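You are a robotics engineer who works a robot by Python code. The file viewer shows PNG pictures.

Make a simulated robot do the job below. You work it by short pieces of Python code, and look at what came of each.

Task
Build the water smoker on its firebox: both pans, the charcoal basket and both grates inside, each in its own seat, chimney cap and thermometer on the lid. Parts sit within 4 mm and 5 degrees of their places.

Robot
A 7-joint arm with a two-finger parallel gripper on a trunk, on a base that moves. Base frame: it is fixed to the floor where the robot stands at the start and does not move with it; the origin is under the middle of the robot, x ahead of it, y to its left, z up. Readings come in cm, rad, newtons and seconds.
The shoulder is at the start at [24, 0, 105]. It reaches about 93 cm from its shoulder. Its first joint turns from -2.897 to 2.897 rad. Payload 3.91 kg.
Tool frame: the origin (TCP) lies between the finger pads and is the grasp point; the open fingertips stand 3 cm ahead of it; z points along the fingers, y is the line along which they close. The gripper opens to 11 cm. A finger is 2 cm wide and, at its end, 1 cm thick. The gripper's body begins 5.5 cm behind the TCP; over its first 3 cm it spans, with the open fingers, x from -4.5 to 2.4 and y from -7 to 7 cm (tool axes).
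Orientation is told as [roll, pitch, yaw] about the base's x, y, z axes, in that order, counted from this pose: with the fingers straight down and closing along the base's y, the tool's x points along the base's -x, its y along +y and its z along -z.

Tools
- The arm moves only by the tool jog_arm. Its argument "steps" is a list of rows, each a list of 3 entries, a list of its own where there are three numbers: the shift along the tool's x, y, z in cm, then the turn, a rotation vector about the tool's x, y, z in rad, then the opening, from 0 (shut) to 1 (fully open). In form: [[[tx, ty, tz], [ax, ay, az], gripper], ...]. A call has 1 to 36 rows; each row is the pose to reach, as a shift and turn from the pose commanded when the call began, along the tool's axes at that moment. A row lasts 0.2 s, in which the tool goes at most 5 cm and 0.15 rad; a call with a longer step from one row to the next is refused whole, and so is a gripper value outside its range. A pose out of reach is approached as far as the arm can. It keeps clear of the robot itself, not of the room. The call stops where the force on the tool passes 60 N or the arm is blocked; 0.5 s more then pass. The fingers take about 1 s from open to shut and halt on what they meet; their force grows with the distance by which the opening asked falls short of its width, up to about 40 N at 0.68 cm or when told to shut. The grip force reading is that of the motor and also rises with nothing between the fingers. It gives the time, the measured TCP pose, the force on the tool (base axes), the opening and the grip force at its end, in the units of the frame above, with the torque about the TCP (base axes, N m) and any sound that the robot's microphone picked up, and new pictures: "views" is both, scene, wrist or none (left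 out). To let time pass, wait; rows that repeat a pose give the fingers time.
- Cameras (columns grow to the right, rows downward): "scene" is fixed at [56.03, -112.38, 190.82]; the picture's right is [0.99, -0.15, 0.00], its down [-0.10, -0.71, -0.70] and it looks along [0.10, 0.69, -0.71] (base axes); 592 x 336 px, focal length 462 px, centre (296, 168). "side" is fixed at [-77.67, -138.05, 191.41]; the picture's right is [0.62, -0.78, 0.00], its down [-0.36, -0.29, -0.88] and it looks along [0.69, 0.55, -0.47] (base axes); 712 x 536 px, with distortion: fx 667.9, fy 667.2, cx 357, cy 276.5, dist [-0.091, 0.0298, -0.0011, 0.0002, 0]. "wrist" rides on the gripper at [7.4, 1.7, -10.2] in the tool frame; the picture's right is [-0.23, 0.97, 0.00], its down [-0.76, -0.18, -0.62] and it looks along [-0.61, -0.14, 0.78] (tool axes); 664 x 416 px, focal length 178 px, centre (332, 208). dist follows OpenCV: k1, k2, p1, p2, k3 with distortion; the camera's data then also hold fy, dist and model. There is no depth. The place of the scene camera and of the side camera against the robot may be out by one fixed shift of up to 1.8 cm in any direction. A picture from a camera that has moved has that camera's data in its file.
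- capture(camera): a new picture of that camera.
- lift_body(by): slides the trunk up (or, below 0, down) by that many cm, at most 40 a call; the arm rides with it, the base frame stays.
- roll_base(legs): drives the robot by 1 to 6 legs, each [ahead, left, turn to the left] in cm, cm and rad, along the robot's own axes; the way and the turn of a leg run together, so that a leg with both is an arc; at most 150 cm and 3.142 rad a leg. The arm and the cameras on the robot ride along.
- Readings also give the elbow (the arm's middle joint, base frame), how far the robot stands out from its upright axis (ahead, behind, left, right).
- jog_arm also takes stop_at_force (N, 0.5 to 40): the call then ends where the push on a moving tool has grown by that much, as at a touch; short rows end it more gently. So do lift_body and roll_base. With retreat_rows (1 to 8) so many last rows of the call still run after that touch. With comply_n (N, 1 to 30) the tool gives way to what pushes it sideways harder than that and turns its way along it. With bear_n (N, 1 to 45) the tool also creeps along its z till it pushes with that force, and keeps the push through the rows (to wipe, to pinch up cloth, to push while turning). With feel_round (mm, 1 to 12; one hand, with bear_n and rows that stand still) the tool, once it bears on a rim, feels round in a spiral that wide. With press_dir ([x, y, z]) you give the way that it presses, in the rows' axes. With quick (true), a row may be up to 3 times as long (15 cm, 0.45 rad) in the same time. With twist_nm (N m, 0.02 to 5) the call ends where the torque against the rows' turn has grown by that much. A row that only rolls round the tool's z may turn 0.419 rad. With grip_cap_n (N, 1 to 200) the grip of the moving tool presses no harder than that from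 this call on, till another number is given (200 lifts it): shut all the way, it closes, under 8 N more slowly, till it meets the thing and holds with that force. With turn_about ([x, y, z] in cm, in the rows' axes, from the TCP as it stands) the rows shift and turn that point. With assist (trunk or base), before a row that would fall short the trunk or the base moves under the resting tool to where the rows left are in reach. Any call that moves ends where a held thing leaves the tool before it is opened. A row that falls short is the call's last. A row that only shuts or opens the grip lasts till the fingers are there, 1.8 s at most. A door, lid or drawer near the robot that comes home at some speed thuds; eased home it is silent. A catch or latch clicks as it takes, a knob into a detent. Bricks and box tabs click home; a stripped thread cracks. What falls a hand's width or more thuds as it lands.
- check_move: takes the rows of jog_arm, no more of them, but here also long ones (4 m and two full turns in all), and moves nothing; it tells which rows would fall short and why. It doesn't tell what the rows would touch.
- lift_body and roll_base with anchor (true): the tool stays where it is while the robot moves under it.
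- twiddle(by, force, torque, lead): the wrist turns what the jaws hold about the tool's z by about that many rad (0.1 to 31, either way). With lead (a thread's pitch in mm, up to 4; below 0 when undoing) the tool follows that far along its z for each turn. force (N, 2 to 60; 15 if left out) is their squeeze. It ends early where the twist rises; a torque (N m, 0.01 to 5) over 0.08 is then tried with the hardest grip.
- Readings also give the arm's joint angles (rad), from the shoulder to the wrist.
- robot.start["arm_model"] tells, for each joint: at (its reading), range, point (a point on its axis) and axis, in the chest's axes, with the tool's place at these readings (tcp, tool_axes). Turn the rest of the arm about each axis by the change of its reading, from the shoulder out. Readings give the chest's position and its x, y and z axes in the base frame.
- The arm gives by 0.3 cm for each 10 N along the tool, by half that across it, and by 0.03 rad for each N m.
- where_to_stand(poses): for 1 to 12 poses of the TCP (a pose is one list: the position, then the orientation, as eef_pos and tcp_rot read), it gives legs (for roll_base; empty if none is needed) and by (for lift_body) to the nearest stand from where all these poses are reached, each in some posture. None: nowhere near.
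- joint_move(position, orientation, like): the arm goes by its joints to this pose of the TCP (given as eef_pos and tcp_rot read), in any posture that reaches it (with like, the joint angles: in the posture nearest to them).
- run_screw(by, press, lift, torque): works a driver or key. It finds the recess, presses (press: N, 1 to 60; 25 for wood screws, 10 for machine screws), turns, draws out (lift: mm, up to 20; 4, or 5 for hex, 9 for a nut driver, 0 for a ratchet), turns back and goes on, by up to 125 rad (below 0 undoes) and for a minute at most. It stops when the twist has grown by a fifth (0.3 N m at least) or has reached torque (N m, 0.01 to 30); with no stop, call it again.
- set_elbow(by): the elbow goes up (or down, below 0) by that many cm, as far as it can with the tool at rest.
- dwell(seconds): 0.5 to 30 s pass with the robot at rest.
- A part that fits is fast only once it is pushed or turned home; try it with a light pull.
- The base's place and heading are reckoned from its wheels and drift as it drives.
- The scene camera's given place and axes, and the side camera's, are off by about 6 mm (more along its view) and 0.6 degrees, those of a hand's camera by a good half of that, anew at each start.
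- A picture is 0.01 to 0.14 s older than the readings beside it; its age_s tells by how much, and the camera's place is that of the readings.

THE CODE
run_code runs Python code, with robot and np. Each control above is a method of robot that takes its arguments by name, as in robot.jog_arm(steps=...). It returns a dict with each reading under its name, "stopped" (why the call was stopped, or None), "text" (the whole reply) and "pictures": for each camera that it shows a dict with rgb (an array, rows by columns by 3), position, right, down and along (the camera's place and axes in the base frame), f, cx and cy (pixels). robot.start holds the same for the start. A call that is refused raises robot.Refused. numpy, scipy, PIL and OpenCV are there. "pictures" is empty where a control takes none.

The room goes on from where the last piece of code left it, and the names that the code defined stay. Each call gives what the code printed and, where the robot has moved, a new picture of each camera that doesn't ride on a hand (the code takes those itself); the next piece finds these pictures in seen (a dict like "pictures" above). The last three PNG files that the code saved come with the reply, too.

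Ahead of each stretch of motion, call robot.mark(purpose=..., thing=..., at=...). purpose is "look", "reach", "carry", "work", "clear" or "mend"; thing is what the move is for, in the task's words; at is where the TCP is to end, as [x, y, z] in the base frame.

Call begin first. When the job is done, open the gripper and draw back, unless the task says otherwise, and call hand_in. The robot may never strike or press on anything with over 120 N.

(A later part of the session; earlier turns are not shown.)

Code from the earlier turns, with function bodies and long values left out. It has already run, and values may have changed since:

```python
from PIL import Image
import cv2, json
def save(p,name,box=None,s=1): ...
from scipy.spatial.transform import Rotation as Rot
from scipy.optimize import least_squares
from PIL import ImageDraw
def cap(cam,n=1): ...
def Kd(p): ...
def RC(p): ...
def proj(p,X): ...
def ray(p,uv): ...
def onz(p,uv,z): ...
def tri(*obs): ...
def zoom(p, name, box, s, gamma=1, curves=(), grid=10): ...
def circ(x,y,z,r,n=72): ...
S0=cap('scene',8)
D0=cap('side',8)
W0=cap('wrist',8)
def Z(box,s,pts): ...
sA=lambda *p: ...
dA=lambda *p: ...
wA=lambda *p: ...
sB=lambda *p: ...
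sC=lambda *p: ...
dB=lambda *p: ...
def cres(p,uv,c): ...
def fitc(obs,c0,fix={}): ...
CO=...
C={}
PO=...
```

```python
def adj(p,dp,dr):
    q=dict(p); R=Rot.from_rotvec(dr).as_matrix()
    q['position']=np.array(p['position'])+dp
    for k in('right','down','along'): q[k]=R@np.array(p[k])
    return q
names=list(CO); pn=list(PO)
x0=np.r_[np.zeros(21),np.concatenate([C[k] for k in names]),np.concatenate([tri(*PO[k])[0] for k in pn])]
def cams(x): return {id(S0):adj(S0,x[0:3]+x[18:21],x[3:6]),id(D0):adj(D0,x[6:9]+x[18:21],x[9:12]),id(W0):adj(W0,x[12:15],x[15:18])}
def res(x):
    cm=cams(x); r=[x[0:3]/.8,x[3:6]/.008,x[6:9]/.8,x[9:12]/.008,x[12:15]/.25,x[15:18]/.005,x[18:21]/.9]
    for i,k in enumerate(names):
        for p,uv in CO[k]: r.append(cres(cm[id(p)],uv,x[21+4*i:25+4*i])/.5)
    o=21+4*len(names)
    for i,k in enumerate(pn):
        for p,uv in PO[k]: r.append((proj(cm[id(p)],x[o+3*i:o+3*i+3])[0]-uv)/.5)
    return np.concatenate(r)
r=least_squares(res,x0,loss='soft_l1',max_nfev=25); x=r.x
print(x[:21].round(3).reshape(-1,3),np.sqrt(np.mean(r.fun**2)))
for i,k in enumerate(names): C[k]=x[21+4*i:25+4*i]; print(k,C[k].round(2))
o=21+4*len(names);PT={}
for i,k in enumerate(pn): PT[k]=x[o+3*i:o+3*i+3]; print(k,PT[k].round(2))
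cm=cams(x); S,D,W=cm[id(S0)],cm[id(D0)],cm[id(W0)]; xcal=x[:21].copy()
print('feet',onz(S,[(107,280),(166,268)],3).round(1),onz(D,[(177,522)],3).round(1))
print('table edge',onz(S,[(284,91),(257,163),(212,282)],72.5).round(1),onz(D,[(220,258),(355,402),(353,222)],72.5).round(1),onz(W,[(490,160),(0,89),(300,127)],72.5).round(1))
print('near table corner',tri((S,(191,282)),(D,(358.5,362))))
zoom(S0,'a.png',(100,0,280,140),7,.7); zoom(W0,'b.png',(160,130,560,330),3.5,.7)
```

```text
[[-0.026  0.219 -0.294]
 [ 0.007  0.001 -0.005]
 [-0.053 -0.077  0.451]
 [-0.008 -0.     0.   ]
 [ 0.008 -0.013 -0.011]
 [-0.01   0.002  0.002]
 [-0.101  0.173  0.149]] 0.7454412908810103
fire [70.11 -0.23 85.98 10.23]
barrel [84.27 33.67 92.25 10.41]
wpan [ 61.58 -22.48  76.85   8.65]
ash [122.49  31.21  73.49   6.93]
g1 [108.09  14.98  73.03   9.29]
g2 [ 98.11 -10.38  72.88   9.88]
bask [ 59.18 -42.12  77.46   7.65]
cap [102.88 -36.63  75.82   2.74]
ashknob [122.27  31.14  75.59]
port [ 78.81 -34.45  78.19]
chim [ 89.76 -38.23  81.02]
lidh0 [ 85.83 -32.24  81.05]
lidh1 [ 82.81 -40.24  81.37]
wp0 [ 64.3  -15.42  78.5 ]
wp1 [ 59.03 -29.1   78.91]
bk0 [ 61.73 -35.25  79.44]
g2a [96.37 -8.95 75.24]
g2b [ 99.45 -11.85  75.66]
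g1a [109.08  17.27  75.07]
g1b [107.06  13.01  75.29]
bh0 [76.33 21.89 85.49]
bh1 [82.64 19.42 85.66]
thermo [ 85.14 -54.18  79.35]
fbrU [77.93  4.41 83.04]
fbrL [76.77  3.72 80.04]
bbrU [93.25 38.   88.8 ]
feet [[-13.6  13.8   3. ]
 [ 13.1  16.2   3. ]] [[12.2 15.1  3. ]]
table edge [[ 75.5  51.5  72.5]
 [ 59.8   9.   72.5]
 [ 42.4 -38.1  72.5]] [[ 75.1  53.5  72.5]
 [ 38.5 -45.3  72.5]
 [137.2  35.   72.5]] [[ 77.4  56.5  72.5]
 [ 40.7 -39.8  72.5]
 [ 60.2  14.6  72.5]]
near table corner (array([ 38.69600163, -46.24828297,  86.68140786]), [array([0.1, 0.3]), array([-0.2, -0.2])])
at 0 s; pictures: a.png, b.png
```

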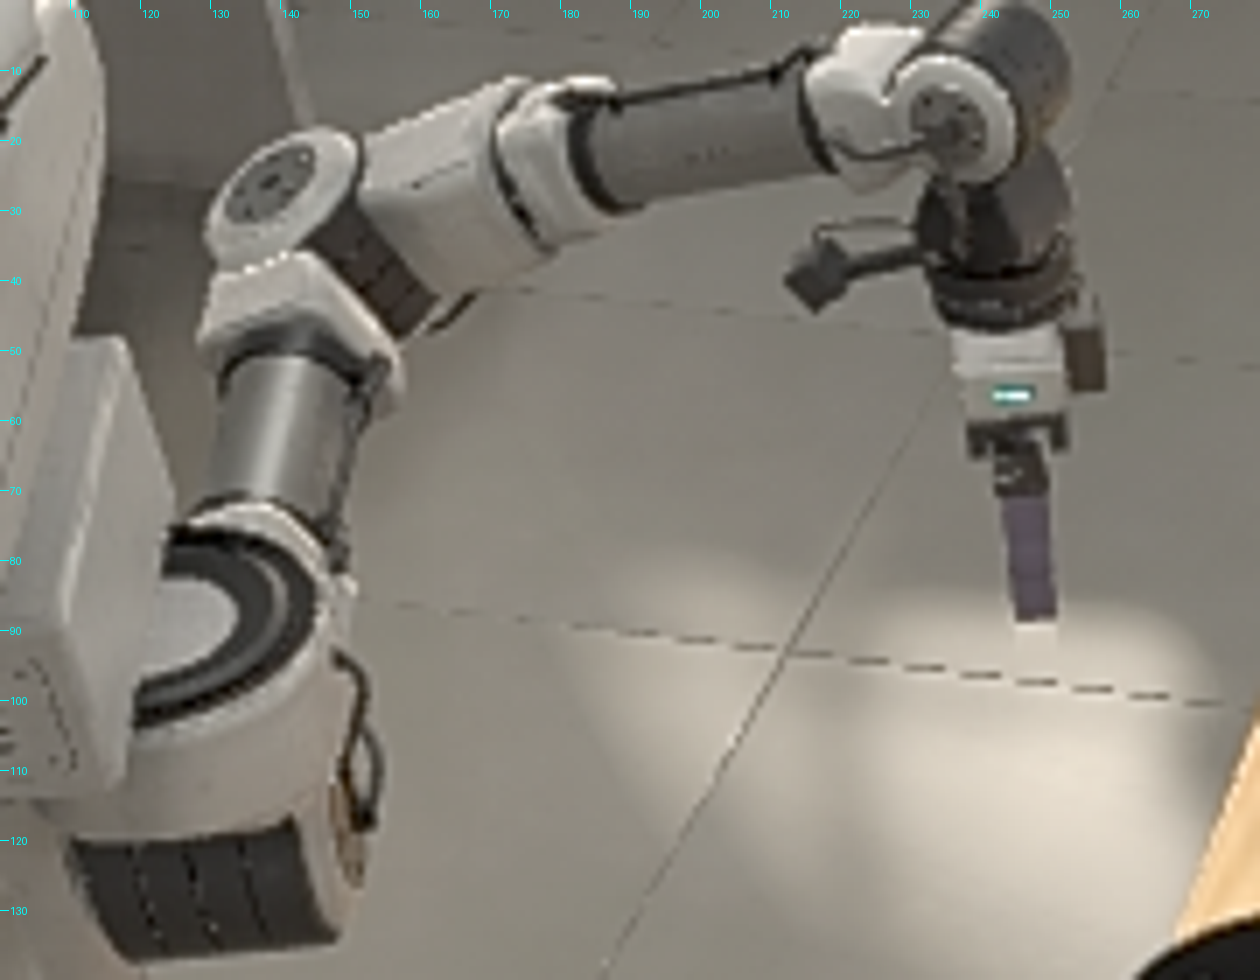

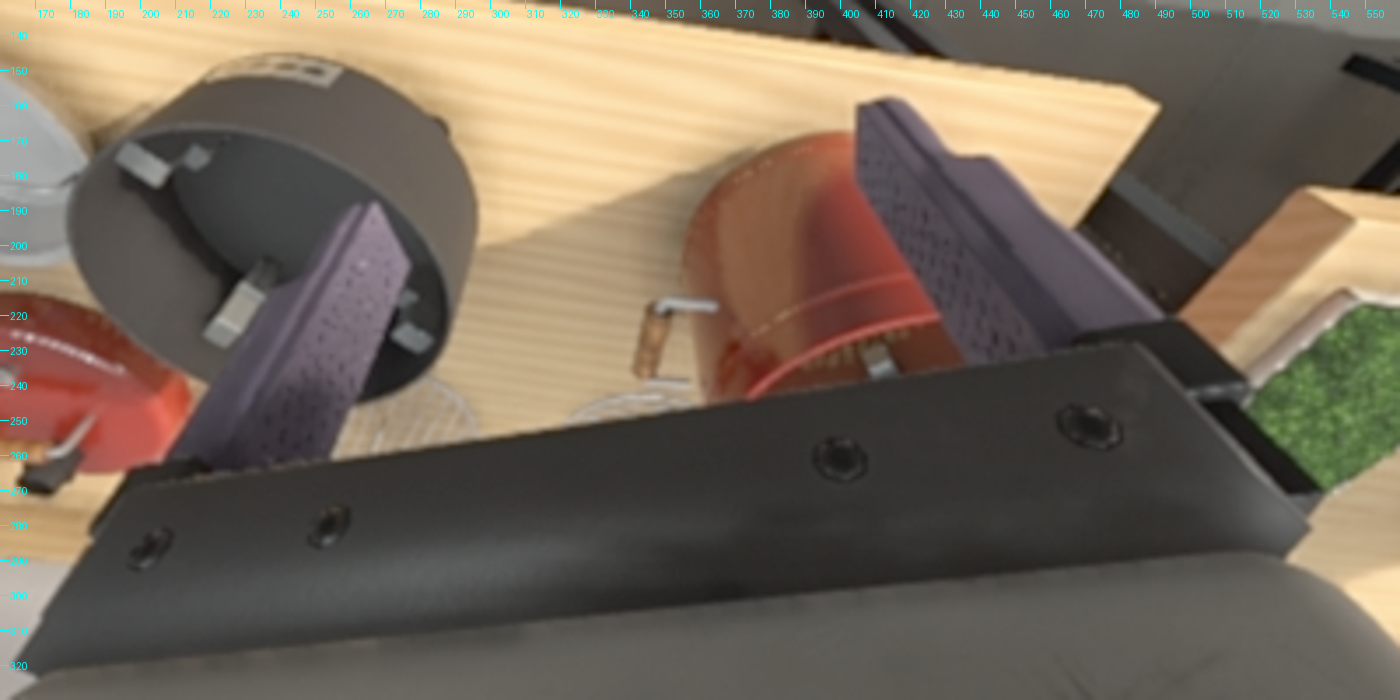

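```python
TH=np.radians(-20.3); U=np.array([np.cos(TH),np.sin(TH),0]);V=np.array([-np.sin(TH),np.cos(TH),0]); F0=np.array([70.1,-.2,0])
def uv(X): X=np.array(X)[...,:3]; return np.round(np.stack([(X-F0)@U,(X-F0)@V,X[...,2]],-1),1)
for k in C: print(k,uv(C[k]))
for k in PT: print(k,uv(PT[k]))
print('green',[ (uv(t[0]),t[1]) for t in [tri((S,(359,297)),(D,(488,286))),tri((S,(460,314)),(D,(541,268)))]])
print('left table',[ (uv(t[0]),t[1]) for t in [tri((S,(287,54)),(W,(533,183)))]])
print('body',tri((S,(100,88)),(D,(236,203))))
print(robot.where_to_stand(poses=[[122.3,31.1,76,0,0,-.35],[59.2,-42.1,81,0,0,-1.92],[70,0,80,0,0,-.35],[70,0,115,0,0,-.35]])['text'])
print(robot.where_to_stand(poses=[[122.3,31.1,76,0,0,-.35],[70,0,80,0,0,-.35]])['text'])
print(robot.where_to_stand(poses=[[102.9,-36.6,76,0,0,-.35],[85,-54,80,0,0,-.35],[70,0,118,0,0,-.35]])['text'])
zoom(D0,'a.png',(0,60,300,330),4,.7,grid=20); zoom(S0,'b.png',(0,0,250,336),4,.7,grid=20)
```

```text
fire [ 0. -0. 86.]
barrel [ 1.5 36.7 92.2]
wpan [ -0.3 -23.9  76.8]
ash [38.2 47.6 73.5]
g1 [30.4 27.4 73. ]
g2 [29.8  0.2 72.9]
bask [  4.3 -43.1  77.5]
cap [ 43.4 -22.8  75.8]
ashknob [38.1 47.5 75.6]
port [ 20.1 -29.1  78.2]
chim [ 31.6 -28.8  81. ]
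lidh0 [ 25.9 -24.6  81. ]
lidh1 [ 25.8 -33.1  81.4]
wp0 [ -0.2 -16.3  78.5]
wp1 [ -0.4 -30.9  78.9]
bk0 [  4.3 -35.8  79.4]
g2a [27.7  0.9 75.2]
g2b [31.6 -0.7 75.7]
g1a [30.5 29.9 75.1]
g1b [30.1 25.2 75.3]
bh0 [-1.8 22.9 85.5]
bh1 [ 5.  22.8 85.7]
thermo [ 32.8 -45.4  79.3]
fbrU [ 5.7  7.  83. ]
fbrL [ 4.9  6.  80. ]
bbrU [ 8.5 43.9 88.8]
green [(array([ 28.4, -57. ,  99.7]), [array([-0.3, -0.8]), array([0.6, 0.4])]), (array([ 49.7, -56.8,  99.9]), [array([-0.4, -0.9]), array([0.6, 0.3])])]
left table [(array([-13.1,  56.1,  85.6]), [array([-1.1,  3.7]), array([9.1, 5.5])])]
body (array([ 24.66261567, -18.46031163, 129.39496061]), [array([-0.8, -2.8]), array([1.3, 2.3])])
legs: [[37.5, 22.5, 0.0]]
by: 10.0
legs: [[45.0, 30.0, 0.0]]
by: 0.0
legs: [[30.0, -7.5, 0.0]]
by: 0.0
at 0 s; pictures: scene, side, a.png, b.png
```

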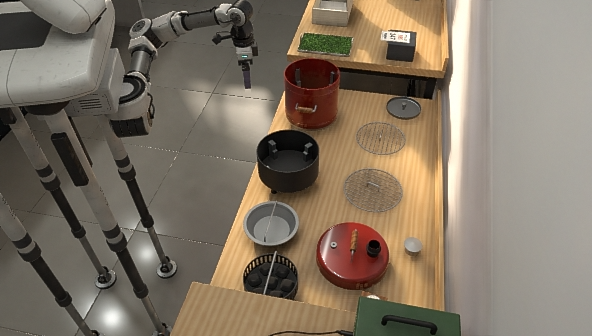

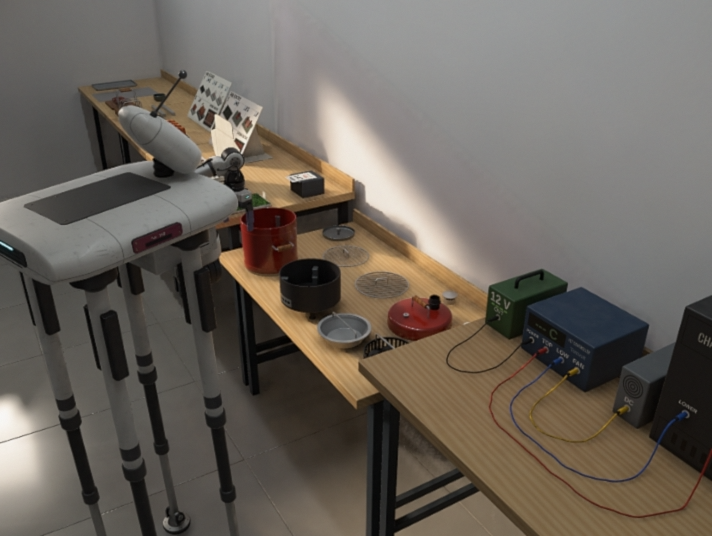

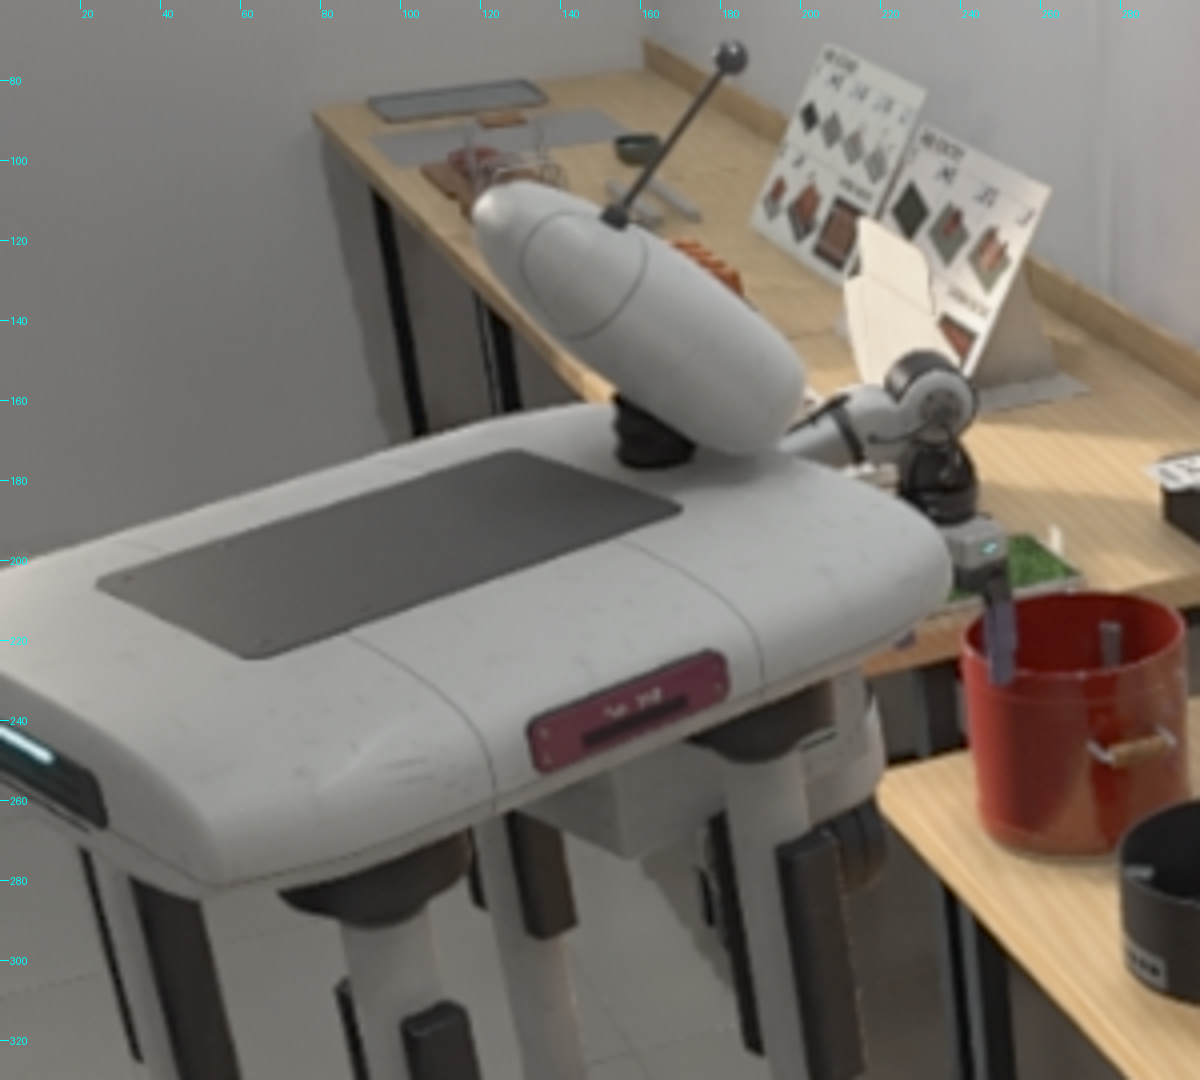

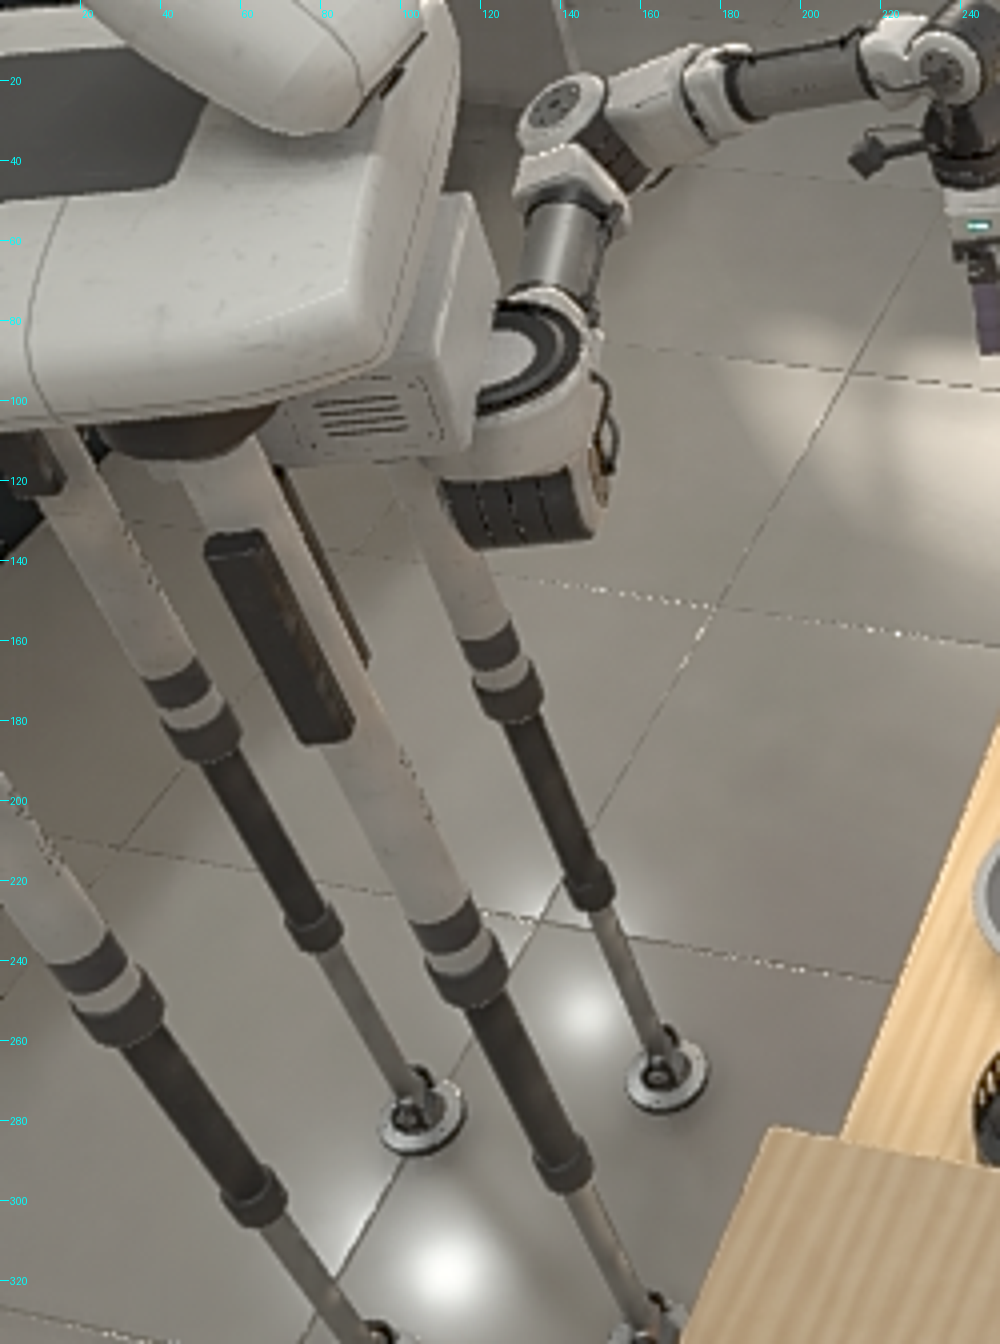

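```python
def show(r):
    print({k:r.get(k) for k in('stopped','t','eef_pos','tcp_rot','ft_force','wrist_torque','finger_gap','gripper_force','joint angles','elbow','chest position','robot x, y, heading')})
    extra=[l for l in r['text'].split('\n') if not any(l.startswith(k) for k in('t:','eef_pos','tcp_rot','ft_force','wrist_torque','finger_gap','gripper_force','joint angles','elbow','trunk','robot x','stands','chest'))]
    if extra: print(extra)
robot.mark(purpose='reach',thing='ash pan',at=[95,35,103])
r=robot.roll_base(legs=[[25.4,40.0,-0.354]]); show(r); LAST=r
W1=cap('wrist',6); W1['eef']=r['eef_pos'];W1['rot']=r['tcp_rot']
print({a:b for a,b in W1.items() if a!='rgb'})
zoom(W1,'a.png',(0,0,664,330),2.2,.7,grid=50)
```

```text
{'stopped': None, 't': 3.9, 'eef_pos': [94.51, 36.04, 103.16], 'tcp_rot': [0.001, -0.001, -0.35], 'ft_force': [0.1, -0.1, 0.7], 'wrist_torque': [-0.04, -0.03, 0.02], 'finger_gap': 11.02, 'gripper_force': 0.0, 'joint angles': [-1.559, 1.714, 1.161, 1.972, -1.876, -1.883, -0.492], 'elbow': [69.8, 59.2, 111.86], 'chest position': [44.57, 30.6, 105.06], 'robot x, y, heading': [31.73, 35.08, -0.349]}
{'position': array([ 88.32,  39.99, 113.31]), 'right': array([ 5.474e-01,  8.369e-01, -7.000e-04]), 'down': array([ 0.6544, -0.4275,  0.6238]), 'along': array([ 0.5217, -0.3419, -0.7815]), 'f': 178.1, 'cx': 332.0, 'cy': 208.0, 'age_s': 0.023, 'eef': [94.51, 36.04, 103.16], 'rot': [0.001, -0.001, -0.35]}
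at 4 s; pictures: scene, side, a.png
```

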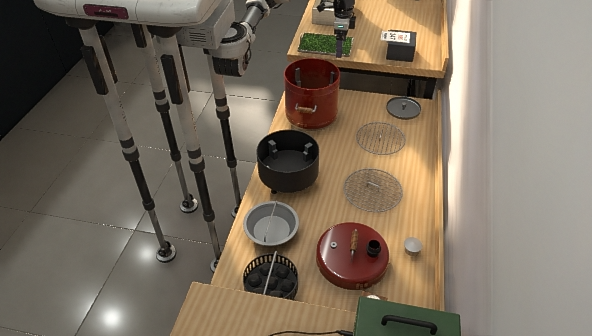

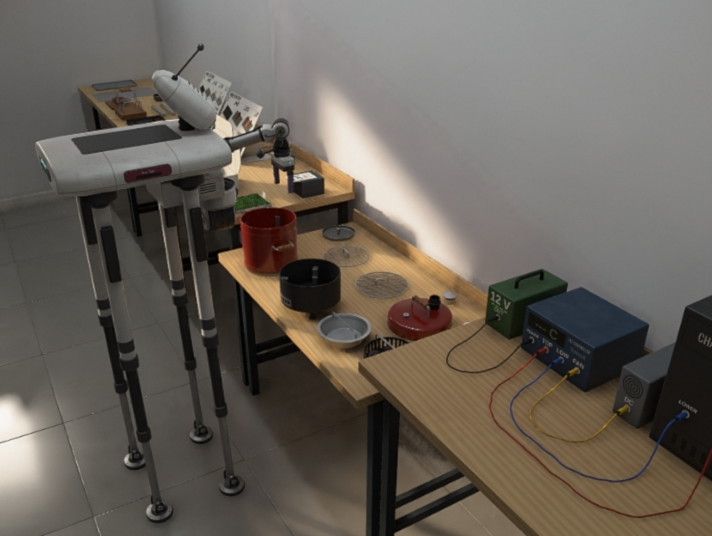

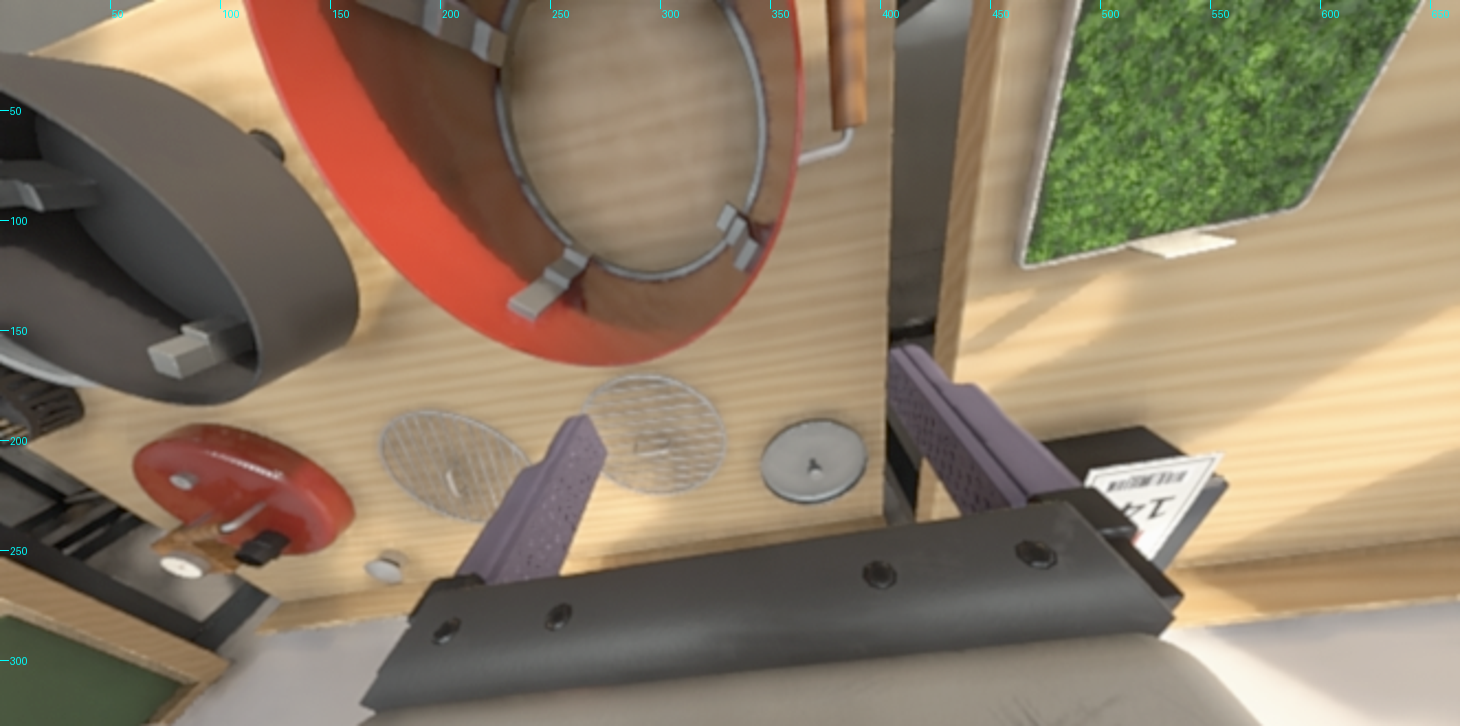

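```python
zoom(W1,'a.png',(105,0,400,175),5,.8)
zoom(W1,'b.png',(50,160,410,280),4.4,.9)
zoom(W1,'c.png',(0,15,175,205),6,.7)
S1=cap('scene',6);D1=cap('side',6)
```

```text
at 4 s; pictures: a.png, b.png, c.png
```

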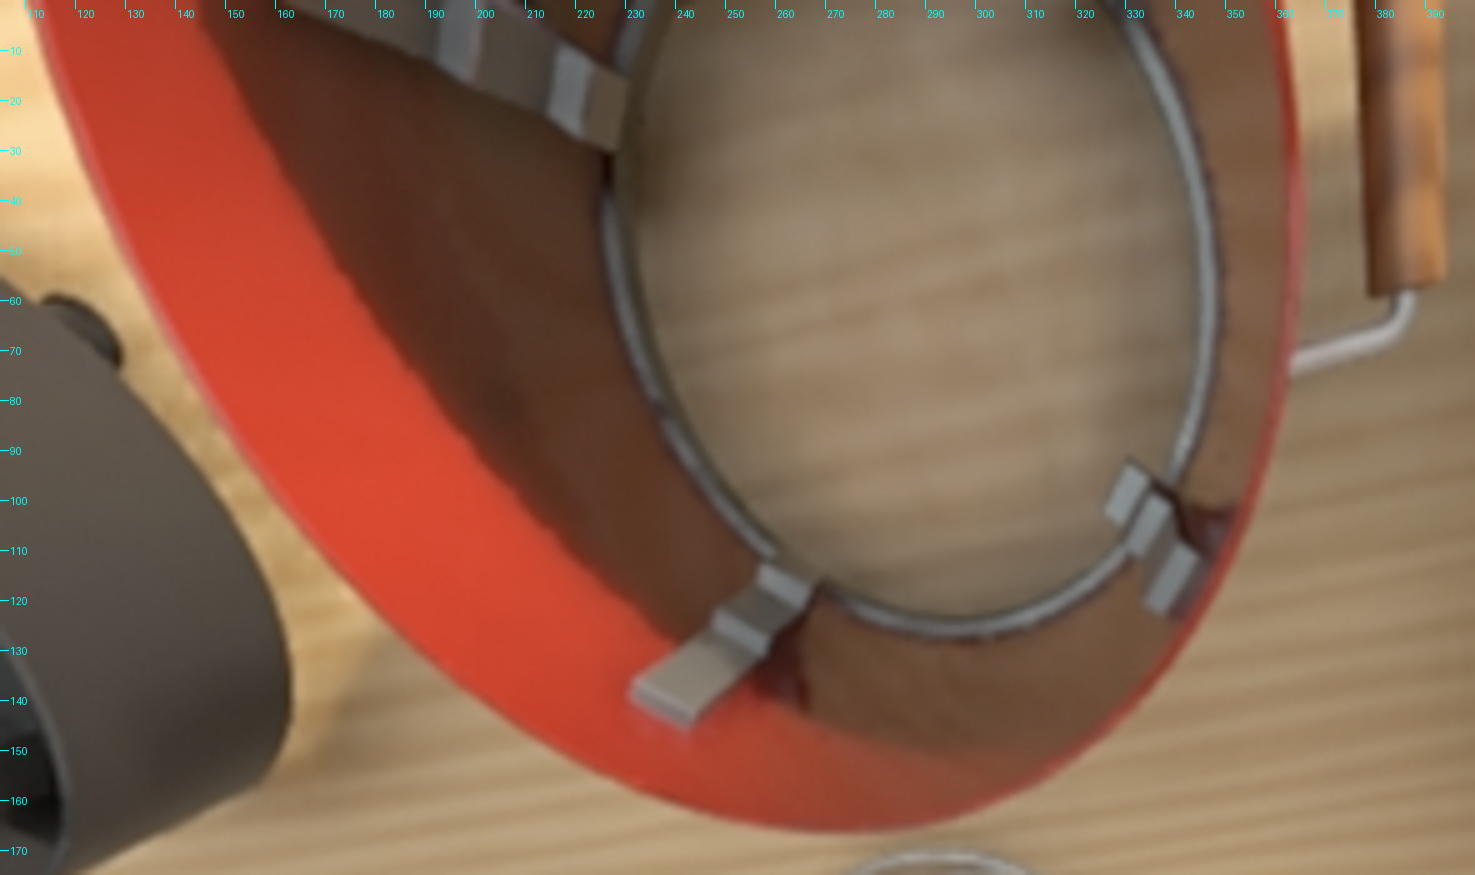

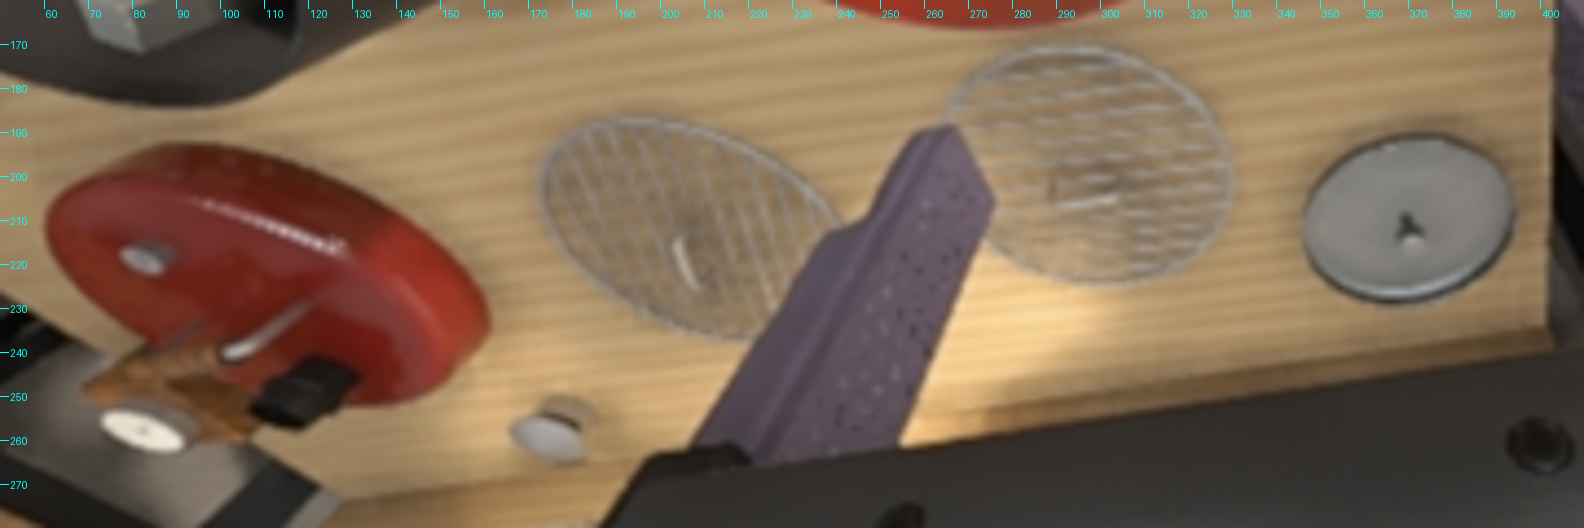

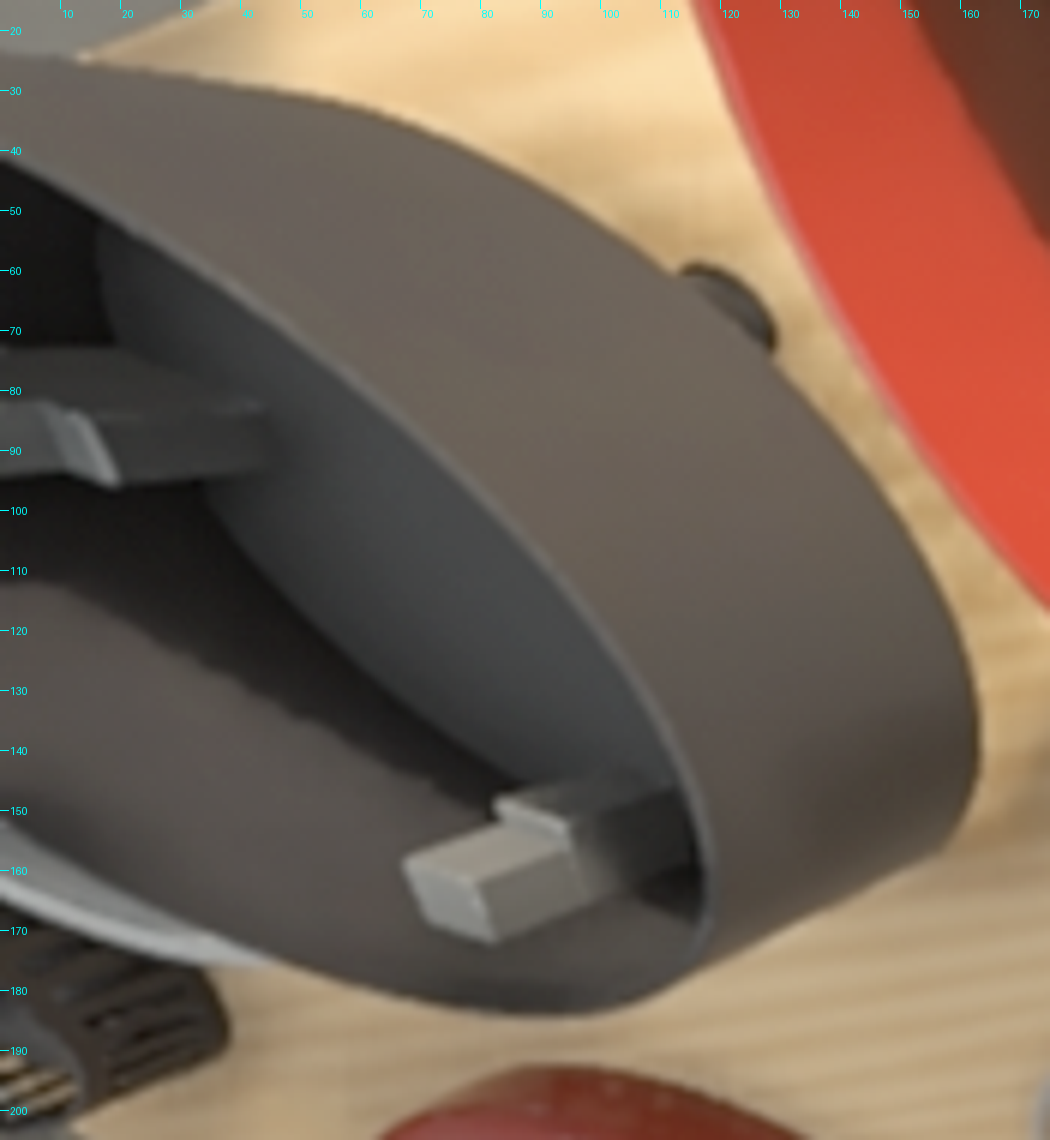

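```python
from scipy.ndimage import map_coordinates, gaussian_filter
from scipy.sparse import lil_matrix
S0['cam']='scene';D0['cam']='side';W0['cam']='wrist';W1['cam']='wrist';W0['st']=0;W1['st']=1
w1a=lambda *p:Z((105,0),5,p); w1b=lambda *p:Z((50,160),4.4,p); w1c=lambda *p:Z((0,15),6,p)
CO['barrel'].append((W1,w1a((40,70),(105,230),(205,420),(330,575),(480,702),(660,797),(850,832),(1020,792),(1160,680),(1250,520),(1295,340),(1303,200),(1290,50))))
CO['fire'].append((W1,w1c((20,163),(200,260),(380,398),(540,545),(660,708),(718,870),(700,965),(640,1001),(560,1016),(430,1003),(300,968),(150,905),(20,835))))
CO['ash'].append((W1,w1b((1302,230),(1335,165),(1420,133),(1490,158),(1514,210),(1480,272),(1395,304),(1325,280))))
CO['g1'].append((W1,w1b((950,115),(995,64),(1070,46),(1165,78),(1230,180),(1190,258),(1110,283),(1010,260))))
CO['g2'].append((W1,w1b((542,185),(570,135),(640,120),(740,145),(825,205),(730,338),(650,312),(575,255))))
CO['cap'].append((W1,w1b((510,430),(530,417),(560,425),(585,450),(565,464),(530,454))))
PO['ashknob'].append((W1,w1b((1413,242))[0])); PO['port'].append((W1,w1b((143,262))[0])); PO['thermo'].append((W1,w1b((143,431))[0]))
PO['chim'].append((W1,w1b((283,412))[0])); PO['lidh0'].append((W1,w1b((232,352))[0]))
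PO['g2a'].append((W1,w1b((677,250))[0]));PO['g2b'].append((W1,w1b((697,290))[0]));PO['g1b'].append((W1,w1b((1054,208))[0]));PO['g1a'].append((W1,w1b((1116,200))[0]))
PO['fbrU'].append((W1,w1c((448,900))[0])); PO['bbrU'].append((W1,w1a((1172,578))[0]))
def cres(p,uv,c):
    # pixel distance to a level circle (first order)
    uv=np.asarray(uv,float)
    f=lambda q:np.linalg.norm(onz(p,q,c[2])[:,:2]-np.array(c[:2]),axis=1)-c[3]
    g=f(np.r_[uv,uv+[.2,0],uv+[0,.2]]).reshape(3,-1)
    return g[0]/np.hypot(g[1]-g[0],g[2]-g[0])*.2
CAL=np.zeros(27); CAL[:12]=xcal[:12]; CAL[18:21]=xcal[18:21]
def fix(p,x=None):
    x=CAL if x is None else x
    if p['cam']=='scene': return adj(p,x[0:3]+x[18:21],x[3:6])
    if p['cam']=='side': return adj(p,x[6:9]+x[18:21],x[9:12])
    R=RC(p).T; q=adj(p,R@x[12:15],R@x[15:18])
    if p['st']!=1:
        s=x[21:24] if p['st']==0 else x[24:27]
        Rz=Rot.from_rotvec([0,0,s[2]]).as_matrix(); d=q['position']-F0
        q=adj(q,Rz@d-d+[s[0],s[1],0],[0,0,s[2]])
    return q
SIG=np.r_[[.7]*3,[.008]*3,[.7]*3,[.008]*3,[.25]*3,[.005]*3,[.9]*3,.7,.7,.01,.7,.7,.01]
def BA(verbose=True):
    global CAL
    names=list(CO);pn=list(PO)
    ws={}
    for o in list(CO.values())+list(PO.values()):
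        for p,_ in o: ws[id(p)]=p
    wl=[p for p in ws.values() if p['cam']=='wrist']
    for k in pn:
        if k not in PT: PT[k]=tri(*[(fix(p),u) for p,u in PO[k]])[0]
    x0=np.r_[CAL,np.concatenate([C[k] for k in names]),np.concatenate([PT[k] for k in pn]),np.zeros(6*len(wl))]
    o1=27+4*len(names);o2=o1+3*len(pn)
    def res(x,rep=False):
        cm={i:fix(p,x) for i,p in ws.items()}
        for j,p in enumerate(wl): cm[id(p)]=adj(cm[id(p)],x[o2+6*j:o2+6*j+3],x[o2+6*j+3:o2+6*j+6])
        r=[x[:27]/SIG,x[o2:]/np.tile([.06]*3+[.001]*3,len(wl))]
        for i,k in enumerate(names):
            e=[cres(cm[id(p)],uv,x[27+4*i:31+4*i]) for p,uv in CO[k]]
            r+=[a/.45/max(1,np.sqrt(len(a)/12)) for a in e]
            if rep: print(k,x[27+4*i:31+4*i].round(2),[round(float(np.sqrt(np.mean(a**2))),2) for a in e])
        for i,k in enumerate(pn):
            e=[proj(cm[id(p)],x[o1+3*i:o1+3*i+3])[0]-uv for p,uv in PO[k]]; r+=[a/.5 for a in e]
            if rep: print(k,x[o1+3*i:o1+3*i+3].round(2),[round(float(np.linalg.norm(a)),1) for a in e])
        return np.concatenate(r)
    r=least_squares(res,x0,loss='soft_l1',f_scale=1.5,max_nfev=14,x_scale='jac'); x=r.x
    CAL=x[:27].copy()
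    for i,k in enumerate(names): C[k]=x[27+4*i:31+4*i].copy()
    for i,k in enumerate(pn): PT[k]=x[o1+3*i:o1+3*i+3].copy()
    print(CAL.round(4).reshape(-1,3).tolist())
    if verbose: res(x,True)
import time;t=time.time();BA();print(time.time()-t)
S,D,W=fix(S0),fix(D0),fix(W1)
for z in(84,86,88): print(z,uv(onz(W,[(455,2),(427,232)],z)),uv(onz(S,[(287,54),(443,71)],z)))
```

```text
[[0.0262, 0.2478, -0.2767], [0.0069, 0.0007, -0.0043], [-0.1966, -0.0942, 0.4522], [-0.0081, -0.0002, 0.0005], [-0.0187, 0.1387, 0.0368], [-0.002, -0.0014, -0.003], [-0.1115, 0.1826, 0.1581], [-0.1907, 0.1142, 0.0003], [-0.0, 0.0, -0.0]]
fire [70.2   0.   85.86 10.34] [0.49, 0.33, 1.35, 0.64]
barrel [84.03 33.65 92.39 10.5 ] [0.31, 0.27, 0.51]
wpan [ 61.59 -22.3   76.71   8.65] [0.35, 0.28, 0.73]
ash [122.03  30.88  73.8    6.96] [0.43, 0.28, 0.47]
g1 [108.06  15.16  72.95   9.26] [0.33, 0.23, 0.4]
g2 [ 98.04 -10.28  72.87   9.88] [0.13, 0.23, 0.22]
bask [ 59.19 -41.89  77.28   7.64] [0.44, 0.18, 0.44]
cap [102.96 -36.49  75.74   2.75] [0.28, 0.26, 0.64]
ashknob [121.96  31.04  75.67] [0.6, 0.1, 0.4]
port [ 78.88 -34.28  78.05] [0.3, 0.1, 0.1, 0.2]
chim [ 89.78 -38.06  80.89] [0.1, 0.4, 0.3, 0.3]
lidh0 [ 85.61 -32.25  81.26] [0.6, 0.7, 1.8, 1.0]
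lidh1 [ 82.84 -40.07  81.26] [0.5, 0.4, 0.3]
wp0 [ 64.31 -15.25  78.4 ] [0.7, 0.3, 0.2]
wp1 [ 59.08 -28.83  78.7 ] [0.4, 0.6, 0.8]
bk0 [ 61.75 -35.08  79.29] [0.6, 0.3, 0.5]
g2a [96.45 -8.96 75.37] [0.5, 0.7, 1.3]
g2b [ 99.61 -11.51  75.41] [0.5, 0.5, 0.1]
g1a [108.98  17.18  75.3 ] [0.2, 0.5, 0.4]
g1b [107.4   13.42  75.1 ] [0.8, 0.1, 0.6]
bh0 [76.26 22.01 85.49] [0.3, 0.3]
bh1 [82.58 19.54 85.65] [0.0, 0.0]
thermo [ 85.18 -53.97  79.02] [0.8, 0.9, 0.4]
fbrU [76.19  2.75 84.87] [3.9, 1.7, 12.9, 29.8]
fbrL [76.8   3.9  80.01] [0.0, 0.3, 0.2]
bbrU [93.06 37.88 88.95] [0.2, 0.2, 0.0]
7.2942750453948975
84 [[ 1.  58.2 84. ]
 [38.2 58.9 84. ]] [[-14.   61.5  84. ]
 [ 51.8  61.5  84. ]]
86 [[ 1.1 57.2 86. ]
 [35.8 57.9 86. ]] [[-13.2  58.3  86. ]
 [ 51.3  58.3  86. ]]
88 [[ 1.3 56.3 88. ]
 [33.4 56.9 88. ]] [[-12.5  55.1  88. ]
 [ 50.8  55.1  88. ]]
at 4 s; pictures: none, as the robot has not moved
```

```python
PO['fbrU'].pop(); PT['fbrU']=np.array([77.9,4.5,83.])
from scipy.interpolate import PchipInterpolator
R0=np.diag([-1.,1,-1])
def RT(rpy): return Rot.from_euler('xyz',rpy).as_matrix()@R0
CMD={'p':np.array(LAST['eef_pos'],float),'rpy':np.array([0,0,-0.35]),'g':1.0}
def plan(wps,v=4.0,w=.125,blend=4.,ease=True):
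    # wps: (pos, rpy or yaw or None, grip or None); corners are rounded
    Q=[np.r_[CMD['p'],CMD['rpy'],CMD['g']]]
    for p,r,g in wps:
        r=Q[-1][3:6] if r is None else ([0,0,r] if np.isscalar(r) else r)
        Q.append(np.r_[p,r,Q[-1][6] if g is None else g])
    Q=np.array(Q,float); pts=[Q[0]]
    bl=[blend]*len(Q) if np.isscalar(blend) else [0]+list(blend)
    for i in range(1,len(Q)-1):
        la=max(np.linalg.norm(Q[i,:3]-Q[i-1,:3]),1e-6);lb=max(np.linalg.norm(Q[i+1,:3]-Q[i,:3]),1e-6)
        a=Q[i]+(Q[i-1]-Q[i])*min(.5,bl[i]/la); b=Q[i]+(Q[i+1]-Q[i])*min(.5,bl[i]/lb)
        for t in np.linspace(0,1,12): pts.append((1-t)**2*a+2*t*(1-t)*Q[i]+t*t*b)
    pts.append(Q[-1]); pts=np.array(pts); d=np.diff(pts,axis=0)
    s=np.r_[0,np.cumsum(np.maximum(np.linalg.norm(d[:,:3],axis=1)/v,np.linalg.norm(d[:,3:6],axis=1)/w)+1e-9)]
    n=1
    while True:
        k=np.arange(n); sp=np.minimum(1,np.minimum(k+1,n-k)/3.) if ease else np.ones(n)
        if sp.sum()>=s[-1]-1e-6: break
        n+=1
    ss=np.cumsum(sp)/sp.sum()*s[-1]
    return np.stack([np.interp(ss,s,pts[:,j]) for j in range(7)],1)
def rows(T):
    Rc=RT(CMD['rpy'])
    return [[(Rc.T@(q[:3]-CMD['p'])).tolist(),Rot.from_matrix(Rc.T@RT(q[3:6])).as_rotvec().tolist(),float(np.clip(q[6],0,1))] for q in T]
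def run(T,**kw):
    global LAST
    for i in range(0,len(T),36):
        t=T[i:i+36]; r=robot.jog_arm(steps=rows(t),**kw); LAST=r
        if r['stopped'] or np.linalg.norm(np.array(r['eef_pos'])-t[-1,:3])>1.0:
            CMD.update(p=np.array(r['eef_pos'],float),g=t[-1,6])
            if np.abs(t[-1,3:6]-CMD['rpy']).max()>1e-4: CMD['rpy']=np.array(r['tcp_rot'],float)
            print('RESYNC'); break
        CMD.update(p=t[-1,:3].copy(),rpy=t[-1,3:6].copy(),g=t[-1,6])
    show(r); print('cmd',CMD['p'].round(2),CMD['rpy'].round(3)); return r
def go(wps,v=4.0,w=.125,blend=4.,ease=True,**kw): return run(plan(wps,v,w,blend,ease),**kw)
def chk(wps,**kw):
    T=plan(wps,**kw); n=len(T)
    if n>36: T=T[np.linspace(0,n-1,36).astype(int)]
    print(n,robot.check_move(steps=rows(T))['text'])
def grip(g,**kw): return run(np.array([np.r_[CMD['p'],CMD['rpy'],g]]),**kw)
ST=1
def wcap(n=6):
    p=cap('wrist',n); p.update(cam='wrist',st=ST,eef=np.array(LAST['eef_pos']),rot=np.array(LAST['tcp_rot']),cmd=CMD['p'].copy(),crpy=CMD['rpy'].copy(),gap=LAST['finger_gap']); 
    print('cam in tool',(RT(p['rot']).T@(p['position']-p['eef'])).round(2)); return p
def fcap(n=6):
    a=cap('scene',n);a['cam']='scene';b=cap('side',n);b['cam']='side';return a,b
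def XY(u,v,z): return F0+u*U+v*V+[0,0,z]
chk([([108,33.5,101],TH,.7),([122,31,91],TH,.4),([122,31,76.5],TH,.4)],blend=8)
```

```text
14 every row is in reach
at 4 s; pictures: scene, side
```

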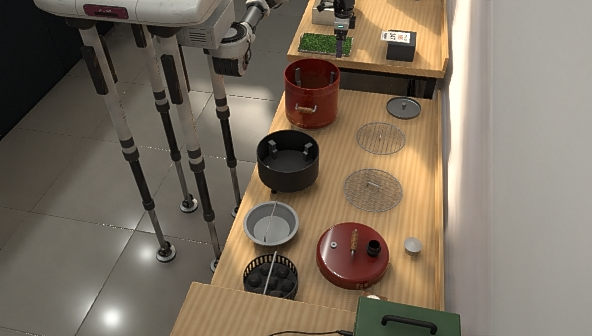

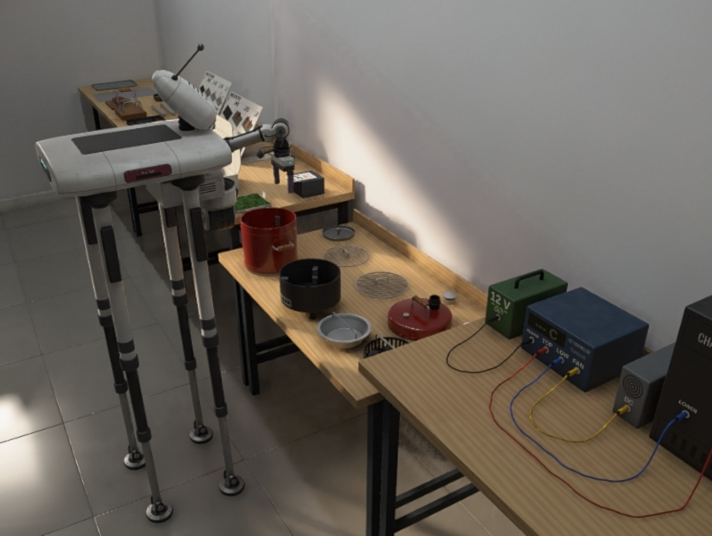

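```python
robot.mark(purpose='reach',thing='ash pan',at=[122,31,85])
r=robot.lift_body(by=7,anchor=True); show(r); LAST=r
CMD['p']=(CMD['p']+np.array(r['eef_pos']))/2 if np.linalg.norm(CMD['p']-r['eef_pos'])<.25 else np.array(r['eef_pos'])
chk([([110,33.2,101],TH,.7),([122,31,92],TH,.4),([122,31,76],TH,.4)],blend=8)
go([([110,33.2,101],TH,.7),([122,31,92],TH,.4),([122,31,85],TH,.4)],blend=8)
W2=wcap(); zoom(fix(W2),'a.png',(0,0,664,330),2.2,.8,grid=50,curves=[circ(*C['ash']),circ(*C['g1']),circ(*C['g2'])])
zoom(fix(W2),'b.png',(250,60,420,230),6,.8)
```

```text
{'stopped': None, 't': 5.6, 'eef_pos': [94.51, 36.06, 103.16], 'tcp_rot': [0.001, -0.001, -0.35], 'ft_force': [0.5, 0.2, 0.6], 'wrist_torque': [0.01, -0.01, 0.01], 'finger_gap': 11.02, 'gripper_force': 0.0, 'joint angles': [-1.585, 1.618, 1.281, 2.054, -1.752, -1.803, -0.499], 'elbow': [68.82, 59.7, 114.75], 'chest position': [44.47, 30.58, 112.01], 'robot x, y, heading': [31.75, 35.1, -0.351]}
14 every row is in reach
{'stopped': None, 't': 8.5, 'eef_pos': [122.03, 30.85, 84.88], 'tcp_rot': [-0.001, 0.004, -0.352], 'ft_force': [0.5, -0.7, -0.3], 'wrist_torque': [-0.01, -0.02, 0.01], 'finger_gap': 4.38, 'gripper_force': 0.0, 'joint angles': [-0.833, 1.492, 1.63, 0.85, -1.552, -1.477, -0.019], 'elbow': [87.37, 40.54, 108.95], 'chest position': [44.62, 30.45, 111.91], 'robot x, y, heading': [31.75, 35.1, -0.351]}
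["joints allow a turn about the tool's z of: [2.967, -2.967]"]
cmd [122.  31.  85.] [ 0.     0.    -0.354]
cam in tool [  7.38   1.56 -10.04]
at 8 s; pictures: scene, side, a.png, b.png
```

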